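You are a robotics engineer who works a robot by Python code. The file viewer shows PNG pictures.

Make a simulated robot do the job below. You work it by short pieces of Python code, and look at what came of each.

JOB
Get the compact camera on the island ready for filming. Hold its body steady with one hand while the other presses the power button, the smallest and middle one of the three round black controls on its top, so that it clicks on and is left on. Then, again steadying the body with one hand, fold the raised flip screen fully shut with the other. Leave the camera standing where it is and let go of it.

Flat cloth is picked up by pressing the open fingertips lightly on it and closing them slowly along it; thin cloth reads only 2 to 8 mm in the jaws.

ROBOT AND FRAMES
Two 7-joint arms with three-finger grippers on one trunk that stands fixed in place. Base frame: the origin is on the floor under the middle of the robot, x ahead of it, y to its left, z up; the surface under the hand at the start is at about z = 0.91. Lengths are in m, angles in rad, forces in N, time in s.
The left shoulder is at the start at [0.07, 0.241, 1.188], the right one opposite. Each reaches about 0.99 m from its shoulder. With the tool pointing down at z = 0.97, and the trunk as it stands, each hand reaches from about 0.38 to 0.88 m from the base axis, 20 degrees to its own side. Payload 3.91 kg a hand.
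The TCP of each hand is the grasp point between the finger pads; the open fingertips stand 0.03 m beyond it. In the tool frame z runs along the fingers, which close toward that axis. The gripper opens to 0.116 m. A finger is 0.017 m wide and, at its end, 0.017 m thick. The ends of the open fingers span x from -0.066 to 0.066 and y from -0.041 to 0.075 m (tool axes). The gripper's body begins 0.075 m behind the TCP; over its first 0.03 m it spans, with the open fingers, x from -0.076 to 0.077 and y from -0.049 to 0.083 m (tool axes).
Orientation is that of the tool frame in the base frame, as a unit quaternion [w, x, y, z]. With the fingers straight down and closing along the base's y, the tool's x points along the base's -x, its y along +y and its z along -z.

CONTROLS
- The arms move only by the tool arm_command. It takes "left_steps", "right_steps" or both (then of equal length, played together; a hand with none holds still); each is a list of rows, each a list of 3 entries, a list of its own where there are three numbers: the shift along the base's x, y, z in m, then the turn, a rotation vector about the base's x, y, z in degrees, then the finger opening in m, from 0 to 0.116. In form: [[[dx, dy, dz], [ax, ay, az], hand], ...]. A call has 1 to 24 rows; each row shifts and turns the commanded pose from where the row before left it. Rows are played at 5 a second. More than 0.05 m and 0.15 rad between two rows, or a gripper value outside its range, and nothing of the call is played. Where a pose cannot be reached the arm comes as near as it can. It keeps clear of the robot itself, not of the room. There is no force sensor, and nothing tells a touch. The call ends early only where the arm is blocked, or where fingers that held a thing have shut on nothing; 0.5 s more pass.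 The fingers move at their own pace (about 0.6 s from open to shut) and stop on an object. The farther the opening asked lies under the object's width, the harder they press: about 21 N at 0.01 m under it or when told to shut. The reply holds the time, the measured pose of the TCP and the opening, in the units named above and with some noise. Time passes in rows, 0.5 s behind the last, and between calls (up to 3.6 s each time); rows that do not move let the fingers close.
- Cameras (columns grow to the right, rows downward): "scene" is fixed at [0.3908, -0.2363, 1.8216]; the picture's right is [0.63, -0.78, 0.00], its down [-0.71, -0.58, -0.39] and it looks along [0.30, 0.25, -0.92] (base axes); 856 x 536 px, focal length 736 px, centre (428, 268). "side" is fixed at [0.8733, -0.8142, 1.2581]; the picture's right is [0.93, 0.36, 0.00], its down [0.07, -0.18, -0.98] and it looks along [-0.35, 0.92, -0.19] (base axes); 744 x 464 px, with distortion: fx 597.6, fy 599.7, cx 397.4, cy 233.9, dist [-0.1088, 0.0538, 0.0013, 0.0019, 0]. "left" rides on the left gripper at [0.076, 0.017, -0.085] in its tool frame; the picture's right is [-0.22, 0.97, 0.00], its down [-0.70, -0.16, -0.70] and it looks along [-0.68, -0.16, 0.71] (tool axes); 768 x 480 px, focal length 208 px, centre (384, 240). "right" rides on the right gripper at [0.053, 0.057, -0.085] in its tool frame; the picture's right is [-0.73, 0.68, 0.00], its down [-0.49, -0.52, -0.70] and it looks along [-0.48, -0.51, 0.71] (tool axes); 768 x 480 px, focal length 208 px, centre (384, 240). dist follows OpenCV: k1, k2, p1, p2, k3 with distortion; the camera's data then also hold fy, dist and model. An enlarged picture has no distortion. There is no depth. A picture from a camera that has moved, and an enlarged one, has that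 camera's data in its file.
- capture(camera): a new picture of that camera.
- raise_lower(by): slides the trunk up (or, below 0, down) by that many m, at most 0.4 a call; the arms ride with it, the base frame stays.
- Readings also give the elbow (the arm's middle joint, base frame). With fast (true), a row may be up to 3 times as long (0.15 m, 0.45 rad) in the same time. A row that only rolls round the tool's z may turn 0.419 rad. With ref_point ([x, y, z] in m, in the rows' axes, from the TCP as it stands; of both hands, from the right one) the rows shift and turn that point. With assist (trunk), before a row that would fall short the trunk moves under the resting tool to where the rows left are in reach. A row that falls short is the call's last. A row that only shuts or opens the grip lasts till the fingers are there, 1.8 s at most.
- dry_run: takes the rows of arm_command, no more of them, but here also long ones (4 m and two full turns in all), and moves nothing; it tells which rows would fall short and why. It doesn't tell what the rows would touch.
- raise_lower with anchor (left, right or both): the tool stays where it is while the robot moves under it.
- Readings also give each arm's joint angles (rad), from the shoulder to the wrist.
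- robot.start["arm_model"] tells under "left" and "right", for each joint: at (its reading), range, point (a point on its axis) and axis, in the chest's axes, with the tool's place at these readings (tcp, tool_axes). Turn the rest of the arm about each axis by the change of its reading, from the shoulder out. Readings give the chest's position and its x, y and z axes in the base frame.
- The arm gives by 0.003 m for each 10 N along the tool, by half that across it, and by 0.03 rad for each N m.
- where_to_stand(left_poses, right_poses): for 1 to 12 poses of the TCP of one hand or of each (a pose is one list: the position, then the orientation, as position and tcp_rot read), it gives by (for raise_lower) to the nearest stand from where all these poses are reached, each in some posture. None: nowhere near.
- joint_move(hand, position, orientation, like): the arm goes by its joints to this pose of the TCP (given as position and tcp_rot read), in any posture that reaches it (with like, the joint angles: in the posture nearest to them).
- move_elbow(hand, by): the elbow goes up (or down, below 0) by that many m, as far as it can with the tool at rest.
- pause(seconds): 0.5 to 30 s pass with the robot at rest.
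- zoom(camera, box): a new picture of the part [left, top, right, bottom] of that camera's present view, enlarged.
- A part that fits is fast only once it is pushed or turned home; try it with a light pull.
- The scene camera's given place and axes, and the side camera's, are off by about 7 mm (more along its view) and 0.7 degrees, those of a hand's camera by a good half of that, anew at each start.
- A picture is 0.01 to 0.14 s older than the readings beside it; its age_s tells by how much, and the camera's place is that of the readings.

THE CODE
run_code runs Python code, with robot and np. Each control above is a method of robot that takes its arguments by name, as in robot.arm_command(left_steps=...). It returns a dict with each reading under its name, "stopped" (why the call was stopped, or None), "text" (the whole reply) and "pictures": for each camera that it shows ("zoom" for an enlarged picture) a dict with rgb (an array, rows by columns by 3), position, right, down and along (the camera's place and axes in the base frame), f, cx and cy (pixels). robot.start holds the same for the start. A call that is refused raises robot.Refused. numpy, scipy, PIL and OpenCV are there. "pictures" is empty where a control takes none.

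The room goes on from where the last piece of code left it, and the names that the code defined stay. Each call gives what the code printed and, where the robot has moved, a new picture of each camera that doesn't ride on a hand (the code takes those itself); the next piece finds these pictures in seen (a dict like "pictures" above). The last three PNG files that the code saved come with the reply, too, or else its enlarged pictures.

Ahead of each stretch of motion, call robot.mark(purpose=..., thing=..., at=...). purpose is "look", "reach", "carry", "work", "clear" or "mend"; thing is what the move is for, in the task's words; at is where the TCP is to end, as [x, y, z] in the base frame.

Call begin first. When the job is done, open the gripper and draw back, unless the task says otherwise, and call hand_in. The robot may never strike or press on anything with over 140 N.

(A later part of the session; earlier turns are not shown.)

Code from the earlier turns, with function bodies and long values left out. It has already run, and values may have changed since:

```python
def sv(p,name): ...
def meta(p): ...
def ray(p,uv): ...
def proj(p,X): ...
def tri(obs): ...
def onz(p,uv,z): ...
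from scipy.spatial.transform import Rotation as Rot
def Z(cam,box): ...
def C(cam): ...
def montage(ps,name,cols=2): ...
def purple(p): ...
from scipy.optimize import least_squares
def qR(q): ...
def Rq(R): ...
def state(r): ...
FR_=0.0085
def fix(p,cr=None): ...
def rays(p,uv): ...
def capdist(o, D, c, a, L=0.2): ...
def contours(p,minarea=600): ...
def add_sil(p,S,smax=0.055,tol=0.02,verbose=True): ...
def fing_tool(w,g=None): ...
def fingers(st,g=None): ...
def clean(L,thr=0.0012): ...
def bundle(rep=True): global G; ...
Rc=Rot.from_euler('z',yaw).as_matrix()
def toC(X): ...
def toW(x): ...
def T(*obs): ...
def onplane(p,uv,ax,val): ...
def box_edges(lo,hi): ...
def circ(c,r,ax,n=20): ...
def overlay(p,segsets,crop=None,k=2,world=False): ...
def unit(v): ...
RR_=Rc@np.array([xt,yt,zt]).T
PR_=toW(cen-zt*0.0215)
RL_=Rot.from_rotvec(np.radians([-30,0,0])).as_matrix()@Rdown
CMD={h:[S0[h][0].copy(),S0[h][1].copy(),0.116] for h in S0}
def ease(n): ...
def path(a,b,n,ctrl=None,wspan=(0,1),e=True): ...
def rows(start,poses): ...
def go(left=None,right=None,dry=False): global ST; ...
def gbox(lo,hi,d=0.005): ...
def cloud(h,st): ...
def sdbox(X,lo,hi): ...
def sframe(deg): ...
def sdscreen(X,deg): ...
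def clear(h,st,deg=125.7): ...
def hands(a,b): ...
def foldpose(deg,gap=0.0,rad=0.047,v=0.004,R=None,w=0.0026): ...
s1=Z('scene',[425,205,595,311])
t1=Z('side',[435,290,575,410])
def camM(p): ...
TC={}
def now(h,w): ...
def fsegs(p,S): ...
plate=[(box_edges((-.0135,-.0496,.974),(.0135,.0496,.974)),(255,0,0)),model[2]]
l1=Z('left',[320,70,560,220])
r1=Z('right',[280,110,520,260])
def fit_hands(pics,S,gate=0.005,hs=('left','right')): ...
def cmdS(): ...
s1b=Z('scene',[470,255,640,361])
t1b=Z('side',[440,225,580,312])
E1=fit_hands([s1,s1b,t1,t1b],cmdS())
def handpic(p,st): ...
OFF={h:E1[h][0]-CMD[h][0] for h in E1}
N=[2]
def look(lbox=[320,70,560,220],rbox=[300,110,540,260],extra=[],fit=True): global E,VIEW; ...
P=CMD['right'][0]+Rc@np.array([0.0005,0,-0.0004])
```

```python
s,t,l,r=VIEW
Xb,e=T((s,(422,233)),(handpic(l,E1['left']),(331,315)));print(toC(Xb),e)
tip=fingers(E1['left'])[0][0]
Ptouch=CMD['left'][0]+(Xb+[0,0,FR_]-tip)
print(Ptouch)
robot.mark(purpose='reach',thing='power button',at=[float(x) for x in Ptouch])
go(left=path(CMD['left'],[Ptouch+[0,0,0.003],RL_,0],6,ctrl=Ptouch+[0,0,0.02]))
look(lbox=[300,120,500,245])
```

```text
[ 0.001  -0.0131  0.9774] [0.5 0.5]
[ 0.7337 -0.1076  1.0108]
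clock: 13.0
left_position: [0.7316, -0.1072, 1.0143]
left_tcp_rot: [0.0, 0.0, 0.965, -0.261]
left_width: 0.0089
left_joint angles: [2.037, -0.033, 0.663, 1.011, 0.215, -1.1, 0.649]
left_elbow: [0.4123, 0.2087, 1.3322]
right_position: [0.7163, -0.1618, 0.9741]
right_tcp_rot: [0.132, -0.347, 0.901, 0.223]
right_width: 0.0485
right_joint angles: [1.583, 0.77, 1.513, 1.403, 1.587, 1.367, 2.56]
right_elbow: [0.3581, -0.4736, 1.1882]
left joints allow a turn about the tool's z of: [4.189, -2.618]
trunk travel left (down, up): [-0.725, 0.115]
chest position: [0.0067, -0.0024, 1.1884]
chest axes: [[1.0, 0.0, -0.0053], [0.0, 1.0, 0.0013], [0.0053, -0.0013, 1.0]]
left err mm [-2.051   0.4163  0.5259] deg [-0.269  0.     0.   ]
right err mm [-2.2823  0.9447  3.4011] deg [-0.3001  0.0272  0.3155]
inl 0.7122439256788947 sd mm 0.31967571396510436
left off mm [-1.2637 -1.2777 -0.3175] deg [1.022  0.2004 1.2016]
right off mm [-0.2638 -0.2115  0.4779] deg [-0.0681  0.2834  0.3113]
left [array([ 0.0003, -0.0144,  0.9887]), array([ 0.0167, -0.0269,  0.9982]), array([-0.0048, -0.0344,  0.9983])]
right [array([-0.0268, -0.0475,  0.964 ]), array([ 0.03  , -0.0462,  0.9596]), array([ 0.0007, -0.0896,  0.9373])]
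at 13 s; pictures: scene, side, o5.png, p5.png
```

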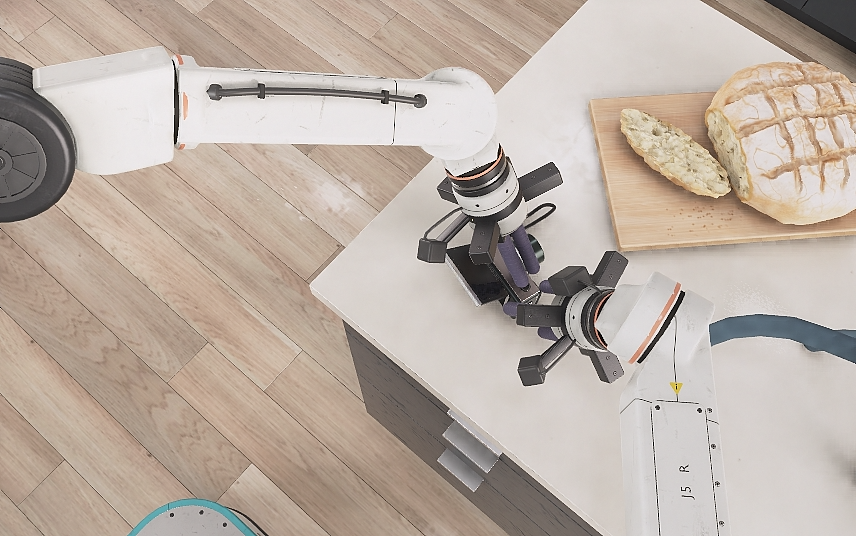

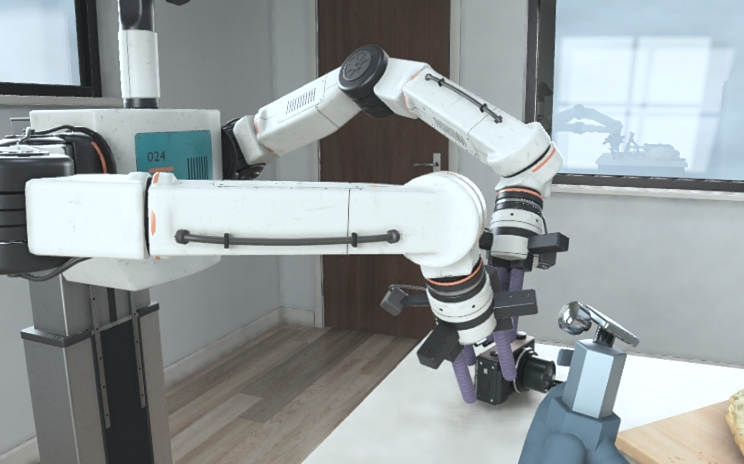

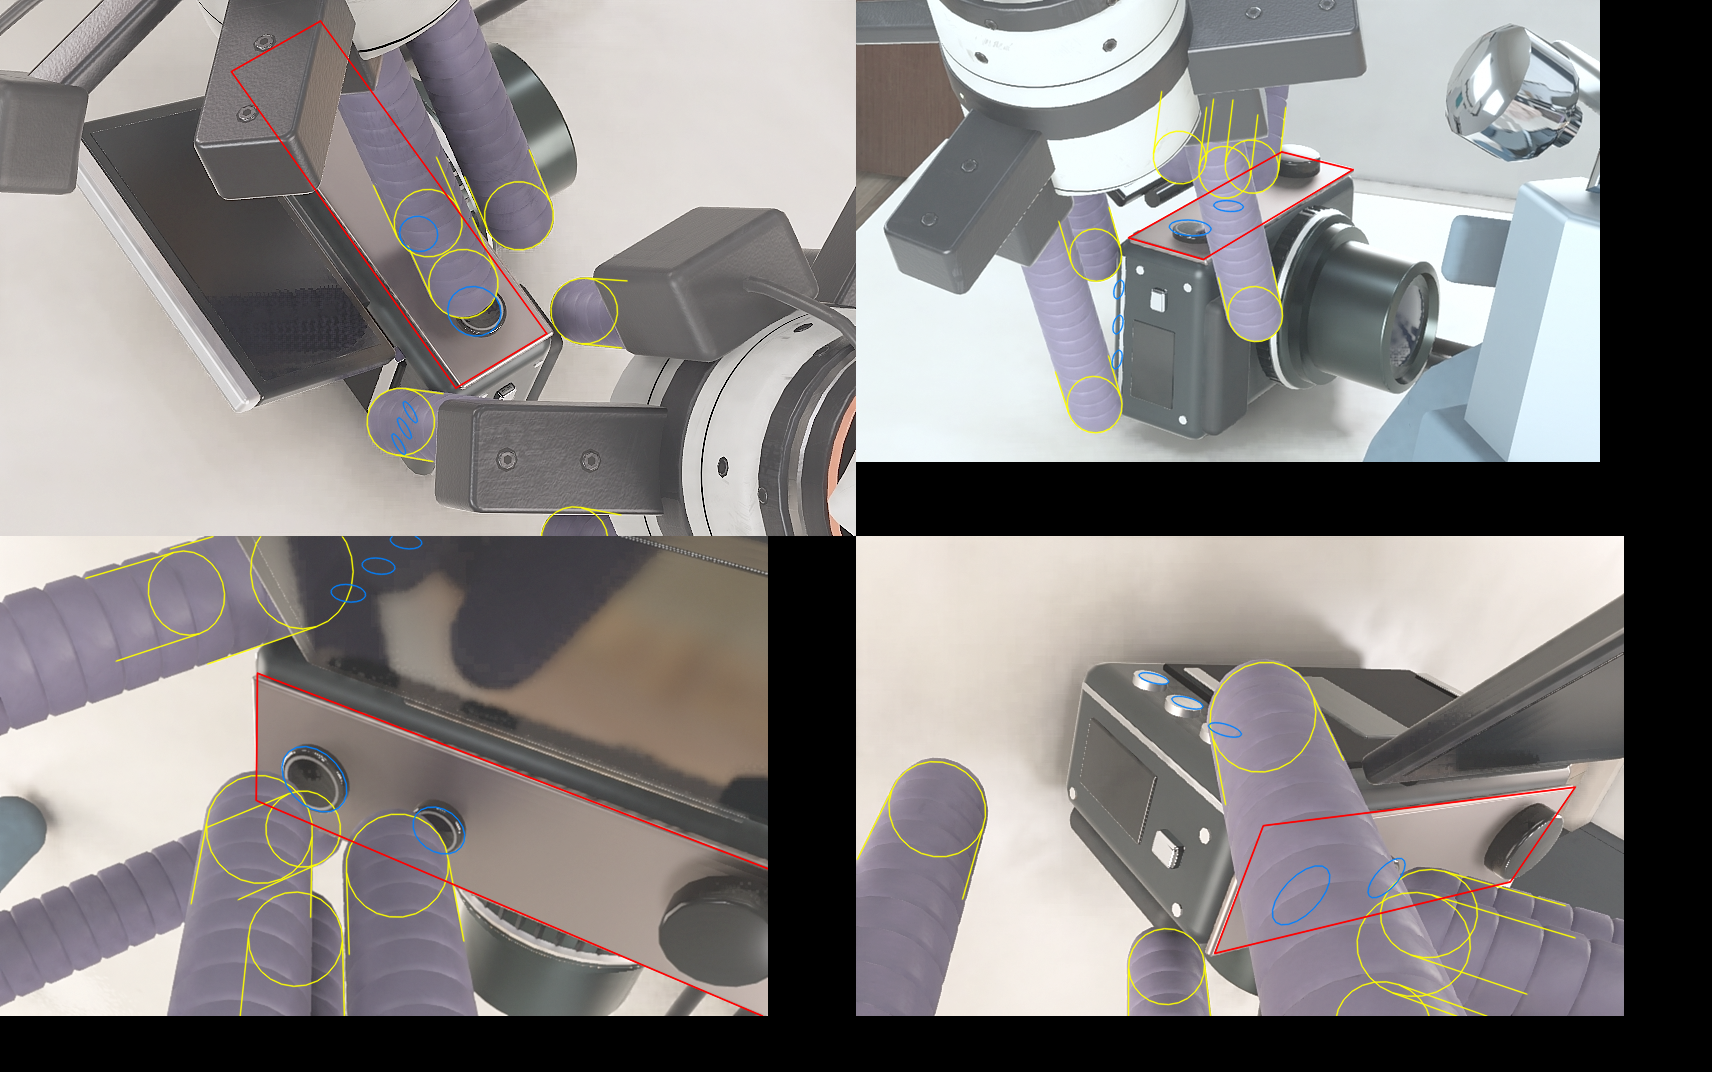

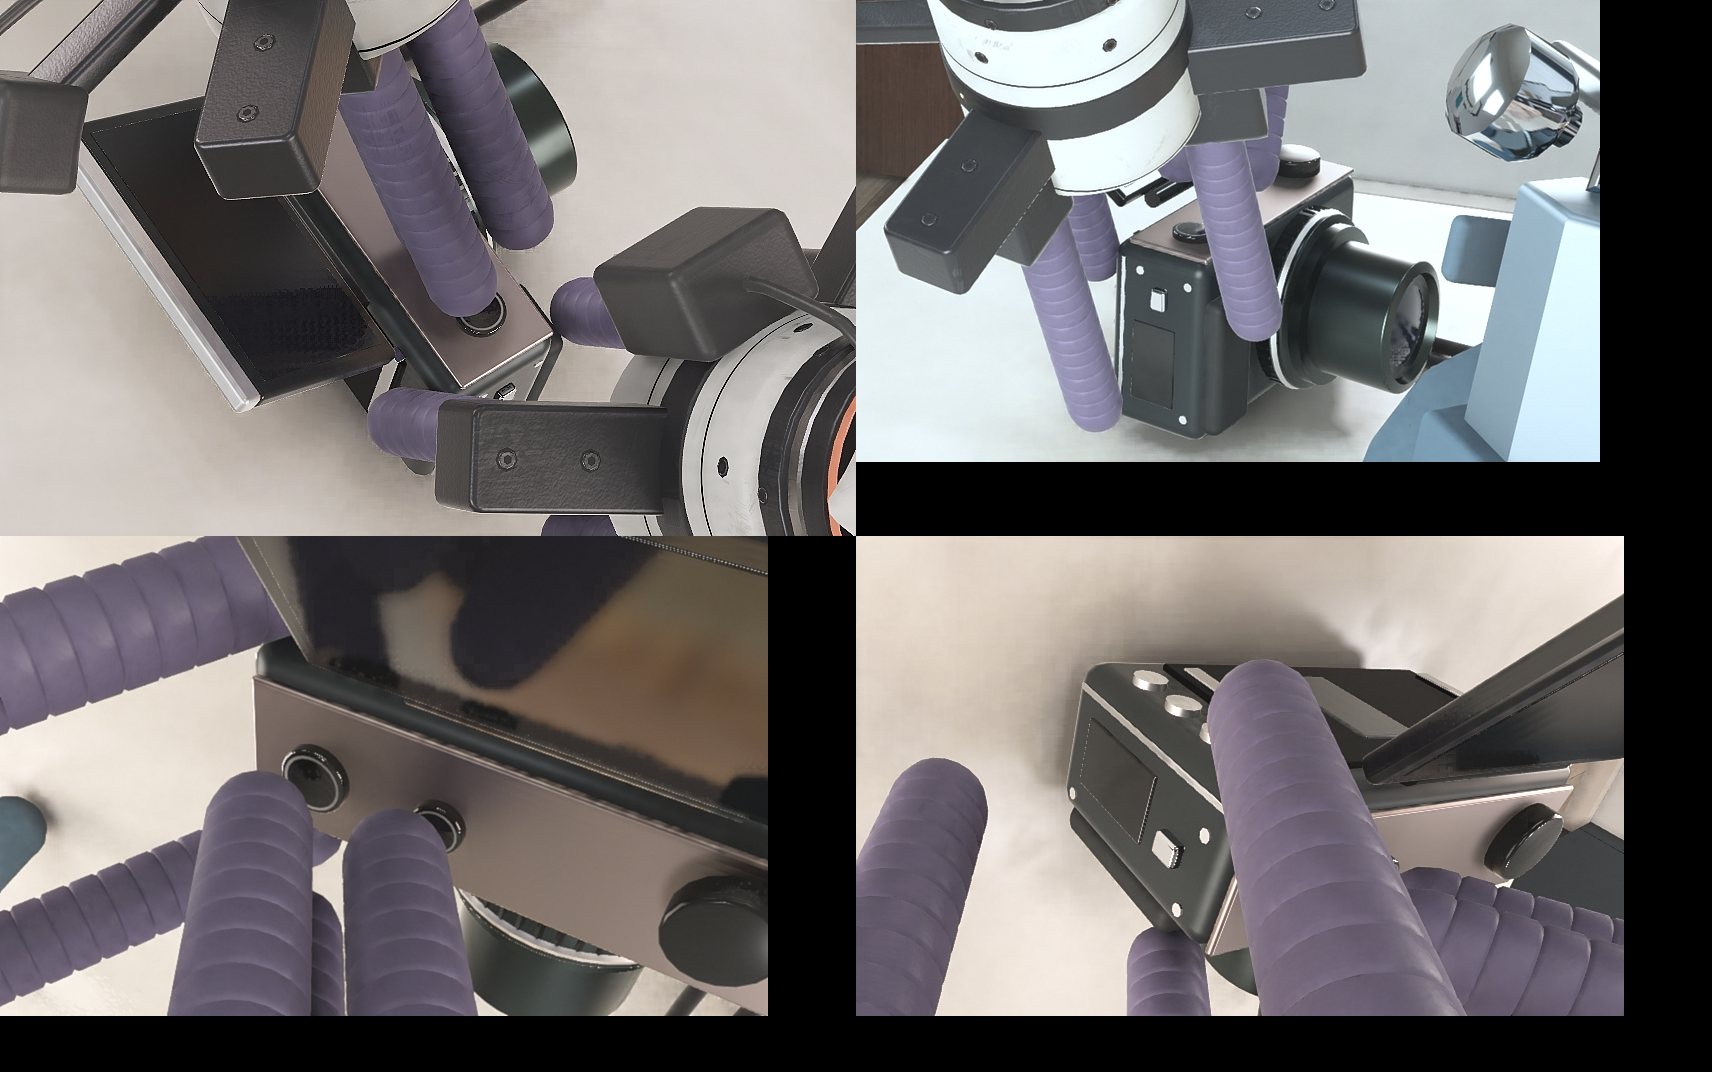

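```python
lb=Z('left',[350,175,478,255])
Pp=CMD['left'][0]+Rc@np.array([0.0008,0.0014,-0.0075])
robot.mark(purpose='work',thing='power button',at=[float(x) for x in Pp])
go(left=[[Pp+[0,0,dz],RL_,0] for dz in(0.0052,0.0032,0.0015,0)])
look(lbox=[300,120,500,245])
lb2=Z('left',[350,175,478,255]);montage([overlay(lb,[],k=1),overlay(lb2,[],k=1)],'b1.png')
```

```text
clock: 16.0
left_position: [0.7344, -0.1056, 1.0101]
left_tcp_rot: [-0.001, 0.0, 0.965, -0.262]
left_width: 0.0089
left_joint angles: [2.023, -0.035, 0.661, 0.998, 0.213, -1.1, 0.642]
left_elbow: [0.4146, 0.2081, 1.3226]
right_position: [0.7162, -0.1618, 0.9742]
right_tcp_rot: [0.132, -0.346, 0.902, 0.223]
right_width: 0.0485
right_joint angles: [1.581, 0.77, 1.513, 1.403, 1.587, 1.365, 2.562]
right_elbow: [0.3581, -0.4736, 1.1882]
left joints allow a turn about the tool's z of: [4.189, -2.618]
trunk travel left (down, up): [-0.725, 0.115]
chest position: [0.0063, -0.0024, 1.1885]
chest axes: [[1.0, 0.0, -0.0049], [0.0, 1.0, 0.0012], [0.0049, -0.0012, 1.0]]
left err mm [-0.4458  0.9335  3.8259] deg [-0.3796  0.1107 -0.0297]
right err mm [-2.3823  0.9447  3.5011] deg [-0.3104  0.0683  0.1726]
inl 0.6690391459074733 sd mm 0.3436583711410593
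left off mm [-0.1073 -0.8869  2.1417] deg [0.0502 0.8682 1.0717]
right off mm [-0.3321 -0.1198  0.5686] deg [-0.146   0.2542  0.2535]
left [array([ 0.0019, -0.0128,  0.9837]), array([ 0.0184, -0.0251,  0.9933]), array([-0.0031, -0.0326,  0.9937])]
right [array([-0.0269, -0.0474,  0.9641]), array([ 0.03  , -0.0461,  0.9597]), array([ 0.0006, -0.0896,  0.9374])]
at 18 s; pictures: scene, side, o6.png, p6.png, b1.png
```

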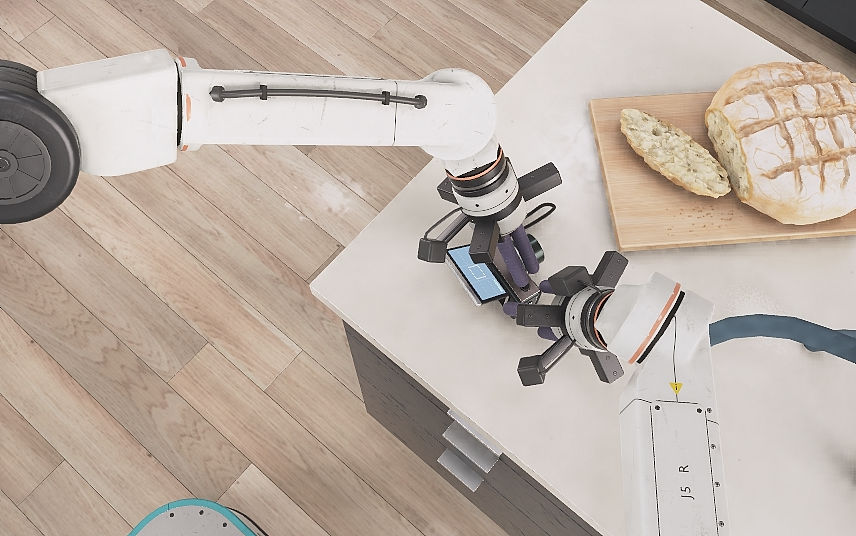

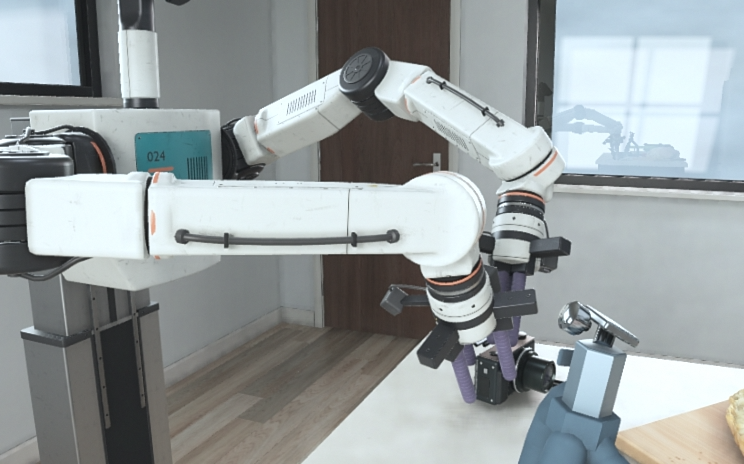

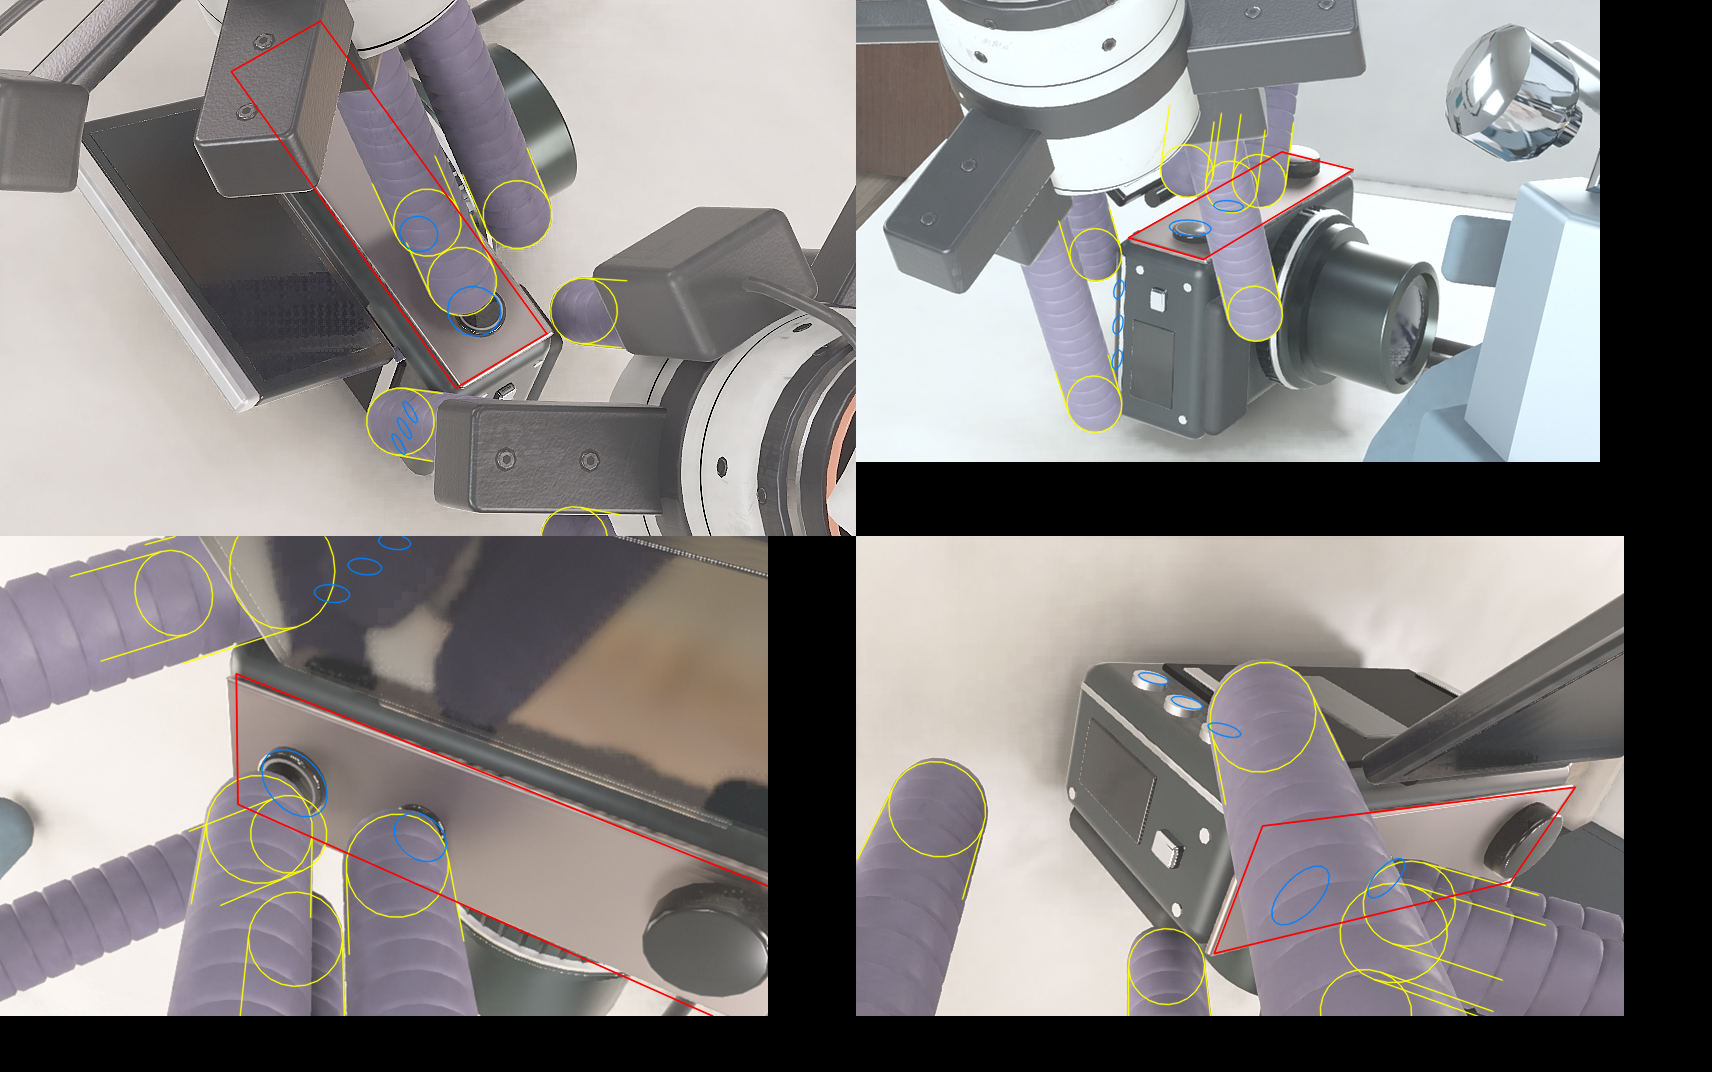

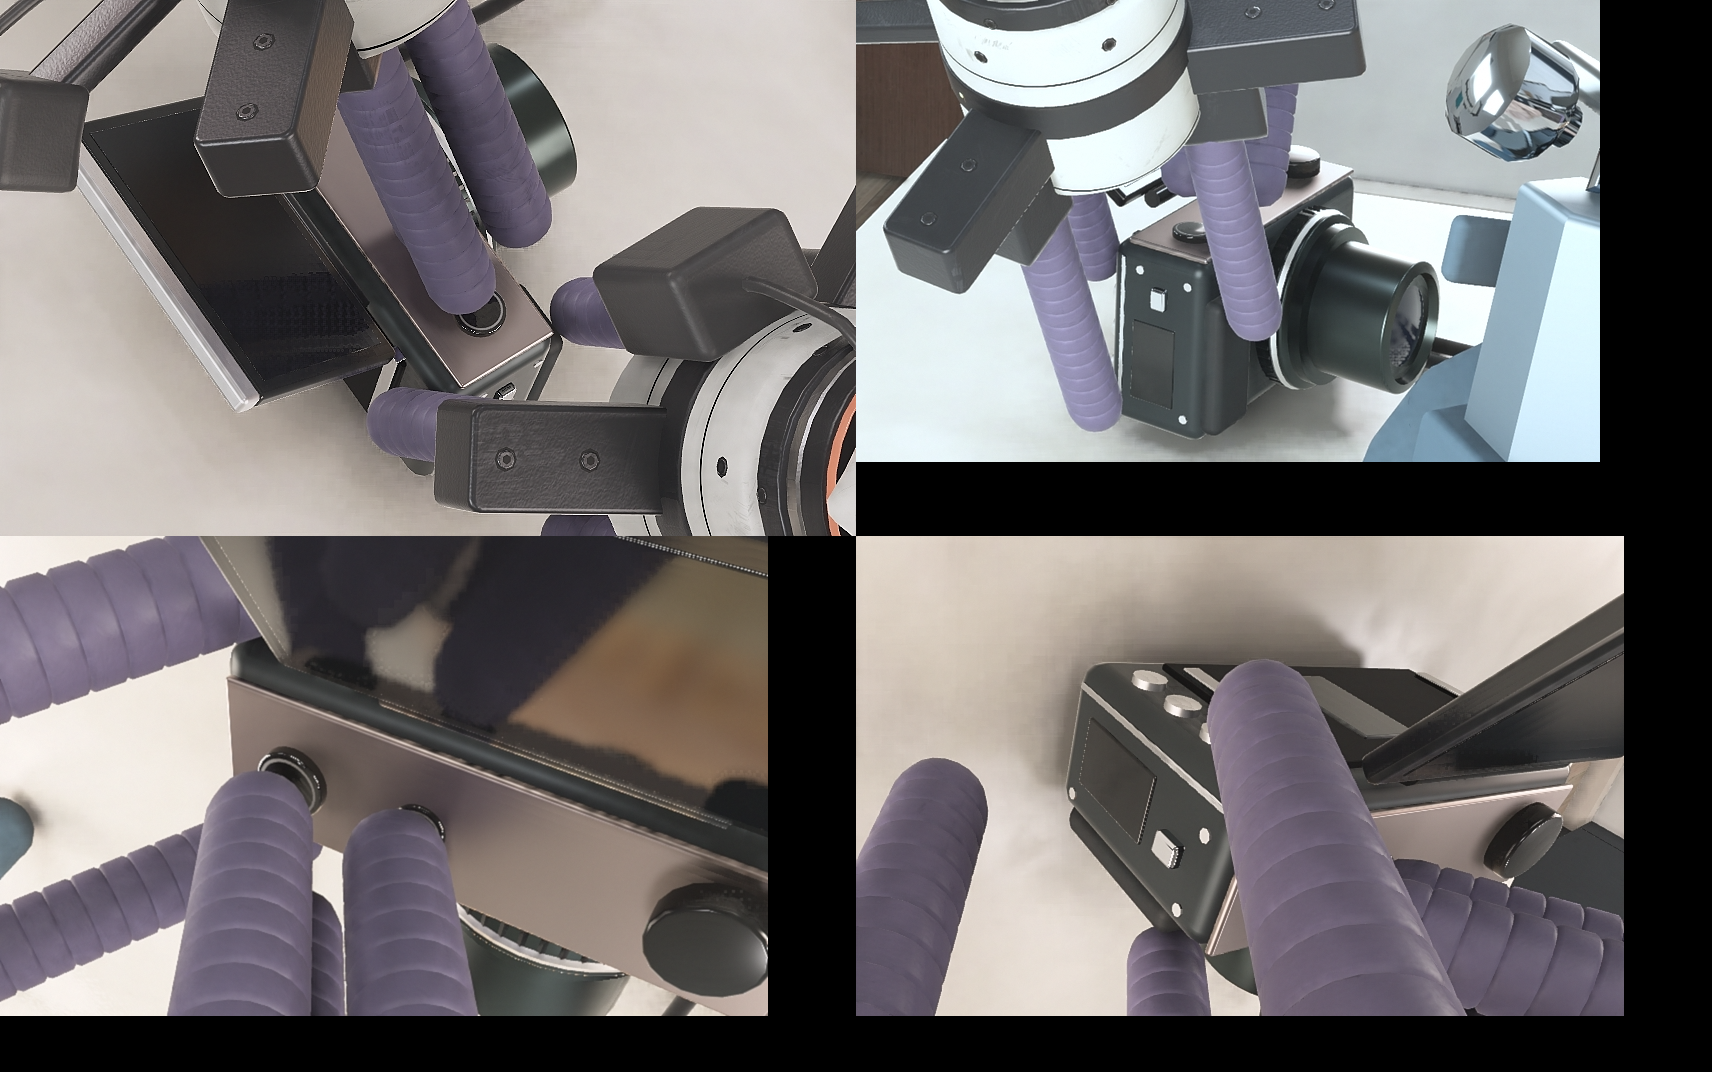

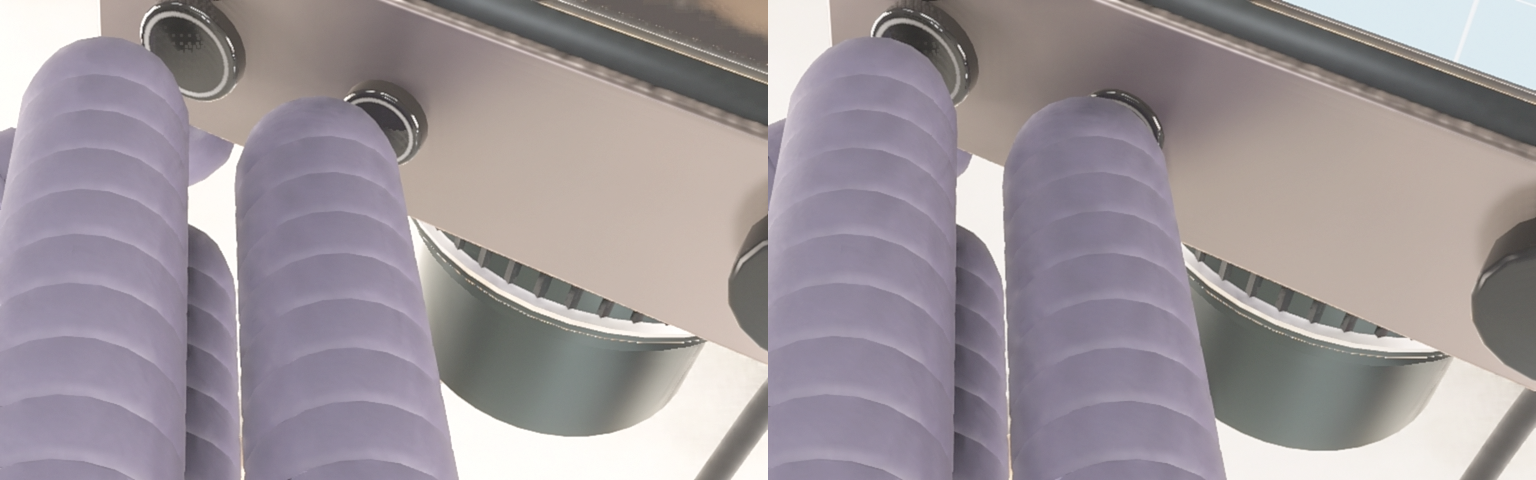

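```python
OFF['left']=np.array([-0.0014,0.0009,0.0002]); OFF['right']=E['right'][0]-CMD['right'][0]
HG=np.array([-0.0216,0,0.977]); WL=0.009
def fp(d,gap=0.0):
    p=foldpose(d,gap,rad=0.042+0.004*min(max(d,0),50)/50,v=0.002,w=WL);return [p[0]-OFF['left'],p[1],0.0]
def true(p): return [p[0]+OFF['left'],p[1],WL]
for d in (125.7,90,60,30,15,0):
    p=true(fp(d));e,n=sframe(d)
    print(d,clear('left',p,d),hands(p,E['right']),[np.round(1e3*np.array([(toC(c)-HG)@e,toC(c)[1],(toC(c)-HG)@n]),0) for c,a in fingers(p)])
A=fp(132)
pl=path(CMD['left'],A,8,ctrl=CMD['left'][0]+[0,0,0.045])
cl=[clear('left',true(p))['fing'][:2] for p in pl];print(cl)
assert min(c[1] for c in cl)>2
robot.mark(purpose='reach',thing='flip screen',at=[float(x) for x in A[0]])
go(left=pl)
look(lbox=[260,100,560,290])
```

```text
125.7 {'fing': array([42.2, -0.2, 92. , 89.6]), 'body': array([106.7,  58.2, 155.5, 147.2])} 54.1 [array([45., 13., 11.]), array([38.,  0., 29.]), array([55., -7., 16.])]
90 {'fing': array([35.3, -0.2, 67.8, 84.1]), 'body': array([ 95.3,  70.6, 131.3, 133.8])} 48.0 [array([50., 13., 11.]), array([33.,  0., 21.]), array([55., -7., 21.])]
60 {'fing': array([29.6, -0.2, 40.1, 71.3]), 'body': array([ 70.8,  63.8, 103.6, 112.1])} 39.6 [array([52., 13., 11.]), array([33.,  0., 12.]), array([52., -7., 23.])]
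30 {'fing': array([22.1, -0.2, 21.8, 59.8]), 'body': array([51. , 44.5, 85.3, 92.7])} 37.0 [array([52., 13., 20.]), array([35.,  0., 11.]), array([46., -7., 30.])]
15 {'fing': array([15. , -0.2, 14.1, 53.2]), 'body': array([41.1, 35.6, 77.6, 82.9])} 36.8 [array([51., 13., 24.]), array([37.,  0., 11.]), array([42., -7., 32.])]
0 {'fing': array([ 5.9, -0.2,  8. , 46.1]), 'body': array([32.6, 28.1, 71.5, 72.3])} 37.5 [array([49., 13., 27.]), array([39.,  0., 11.]), array([39., -7., 33.])]
[array([ 2.6, 13.6]), array([11.5, 16.5]), array([21.7, 21.3]), array([29.8, 23.6]), array([34.1, 20.9]), array([37. , 14.5]), array([39.9,  7.7]), array([41.4,  4.6])]
clock: 19.8
left_position: [0.6947, -0.064, 1.0402]
left_tcp_rot: [-0.001, 0.0, 0.966, -0.26]
left_width: 0.0089
left_joint angles: [2.187, 0.091, 0.646, 1.276, 0.192, -1.014, 0.613]
left_elbow: [0.387, 0.256, 1.38]
right_position: [0.7163, -0.1619, 0.9742]
right_tcp_rot: [0.132, -0.346, 0.902, 0.223]
right_width: 0.0485
right_joint angles: [1.581, 0.77, 1.515, 1.403, 1.588, 1.365, 2.56]
right_elbow: [0.3581, -0.4736, 1.1882]
left joints allow a turn about the tool's z of: [4.363, -2.793]
trunk travel left (down, up): [-0.725, 0.115]
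chest position: [0.0064, -0.0021, 1.1884]
chest axes: [[1.0, 0.0, -0.0051], [0.0001, 1.0, 0.001], [0.0051, -0.001, 1.0]]
left err mm [-2.0583  2.8121  0.2769] deg [-0.1285  0.1106 -0.0296]
right err mm [-2.2823  0.8447  3.5011] deg [-0.3104  0.0683  0.1726]
inl 0.8594944150499706 sd mm 0.29918049144336784
left off mm [-0.9942  1.5509  0.8437] deg [-0.0081 -0.3837 -0.6868]
right off mm [ 0.0114 -0.1171  0.0744] deg [-0.0917  0.1483  0.2586]
left [array([-0.0482,  0.014 ,  1.0157]), array([-0.0323,  0.0011,  1.0256]), array([-0.054 , -0.0057,  1.0255])]
right [array([-0.0268, -0.0475,  0.9641]), array([ 0.0301, -0.0462,  0.9598]), array([ 0.0007, -0.0897,  0.9374])]
at 20 s; pictures: scene, side, o7.png, p7.png
```

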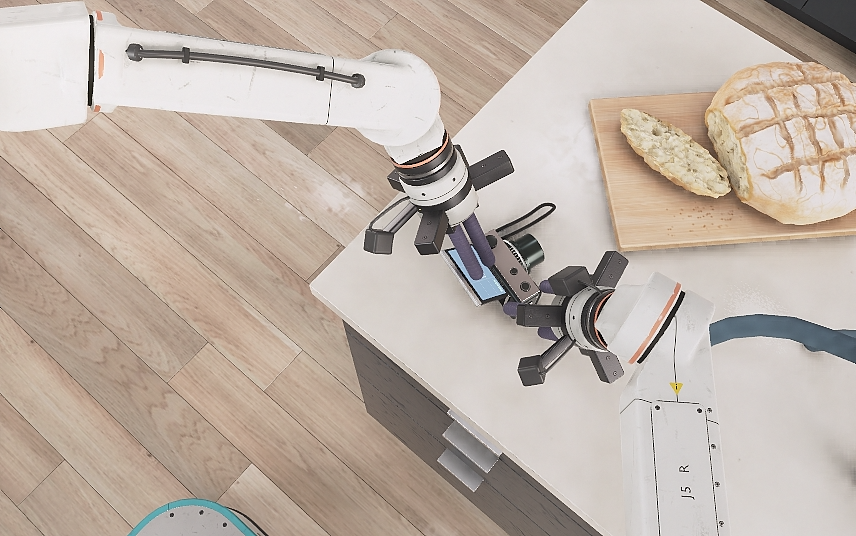

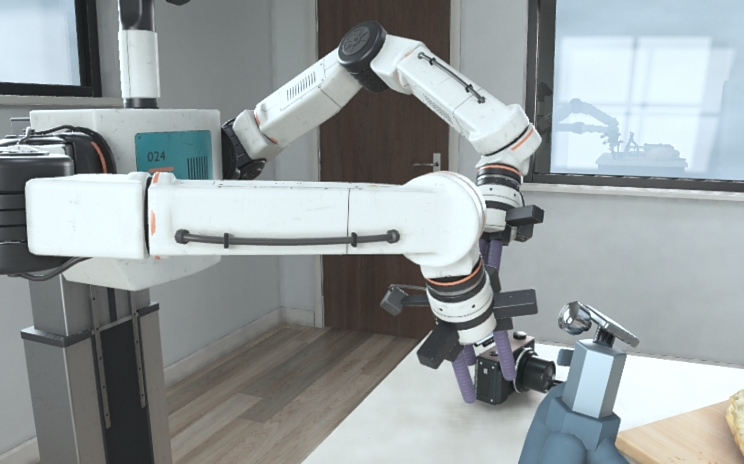

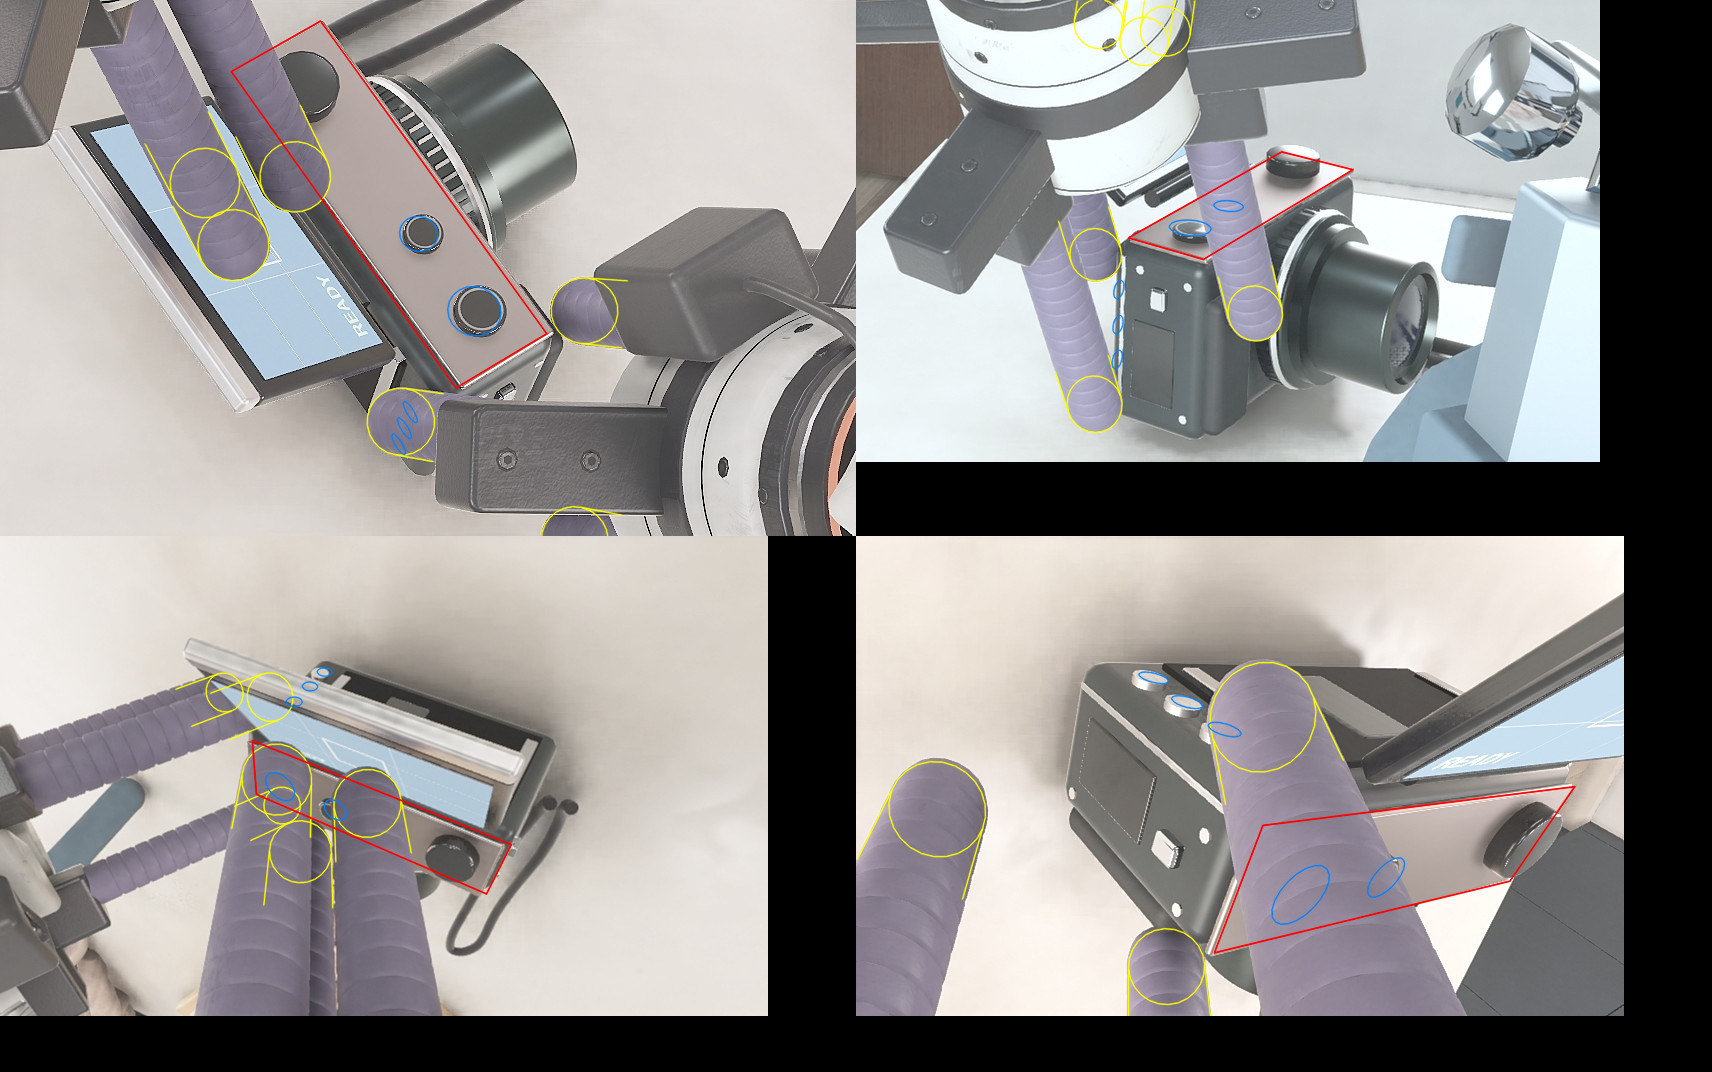

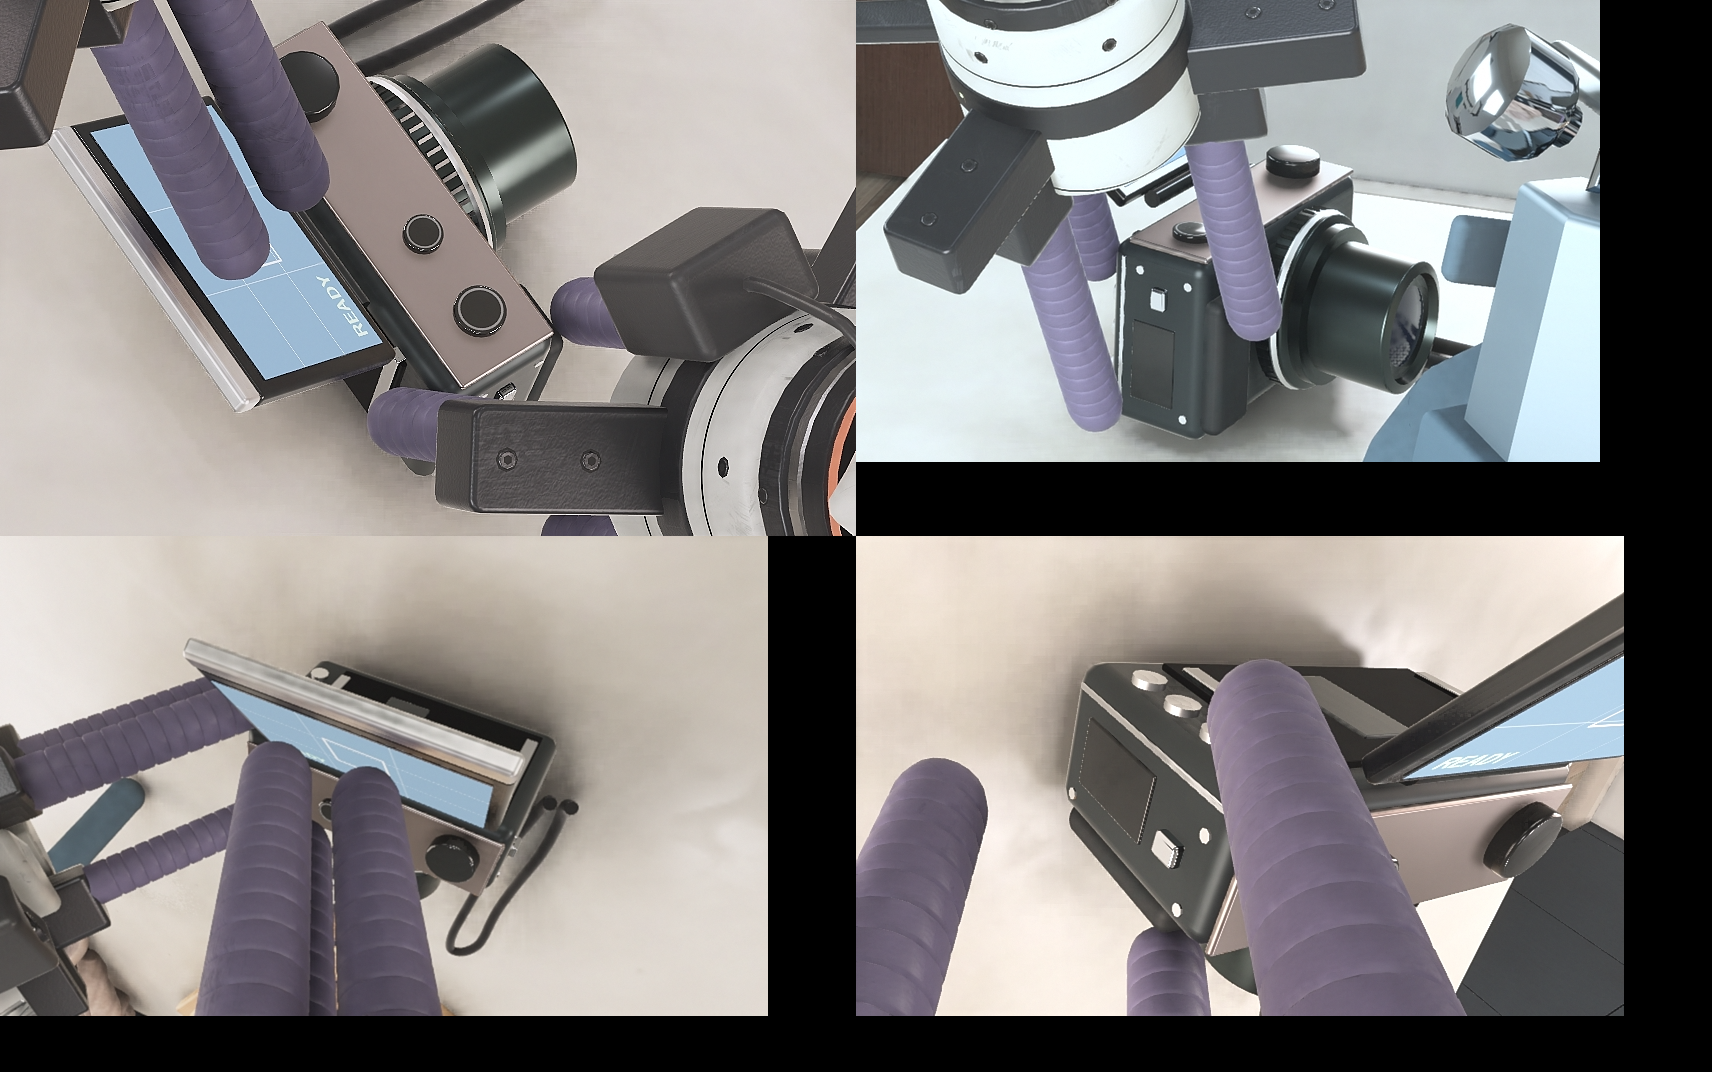

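```python
OFF['left']=np.array([-0.0018,0.0015,0.0005])
robot.mark(purpose='work',thing='flip screen',at=[float(x) for x in fp(0)[0]])
go(left=[fp(d) for d in(127,121,114,106,98,90,82,75)])
look(lbox=[260,100,560,290])
```

```text
clock: 21.8
left_position: [0.6696, -0.0586, 0.9992]
left_tcp_rot: [-0.001, 0.0, 0.966, -0.26]
left_width: 0.0089
left_joint angles: [2.183, 0.117, 0.623, 1.407, 0.15, -0.873, 0.546]
left_elbow: [0.3894, 0.2634, 1.3802]
right_position: [0.7163, -0.1619, 0.9742]
right_tcp_rot: [0.132, -0.346, 0.902, 0.223]
right_width: 0.0485
right_joint angles: [1.581, 0.771, 1.515, 1.403, 1.588, 1.365, 2.559]
right_elbow: [0.3605, -0.4763, 1.1899]
left joints allow a turn about the tool's z of: [4.363, -2.793]
trunk travel left (down, up): [-0.725, 0.115]
chest position: [0.0064, -0.0021, 1.1884]
chest axes: [[1.0, 0.0, -0.0051], [0.0, 1.0, 0.001], [0.0051, -0.001, 1.0]]
left err mm [-1.9653  0.4628 -0.1205] deg [-0.1285  0.1106 -0.0296]
right err mm [-2.2823  0.8447  3.5011] deg [-0.3104  0.0683  0.1726]
inl 0.8366420873511061 sd mm 0.3035863250784758
left off mm [-1.2884 -0.6741  2.2849] deg [ 0.003  -0.0584 -0.2476]
right off mm [ 0.087  -0.1881  0.0779] deg [-0.0421  0.122   0.2746]
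left [array([-0.0748,  0.0117,  0.9768]), array([-0.0588, -0.001 ,  0.9867]), array([-0.0805, -0.008 ,  0.9867])]
right [array([-0.0267, -0.0475,  0.9642]), array([ 0.0301, -0.0462,  0.9599]), array([ 0.0008, -0.0897,  0.9374])]
at 22 s; pictures: scene, side, o8.png, p8.png
```

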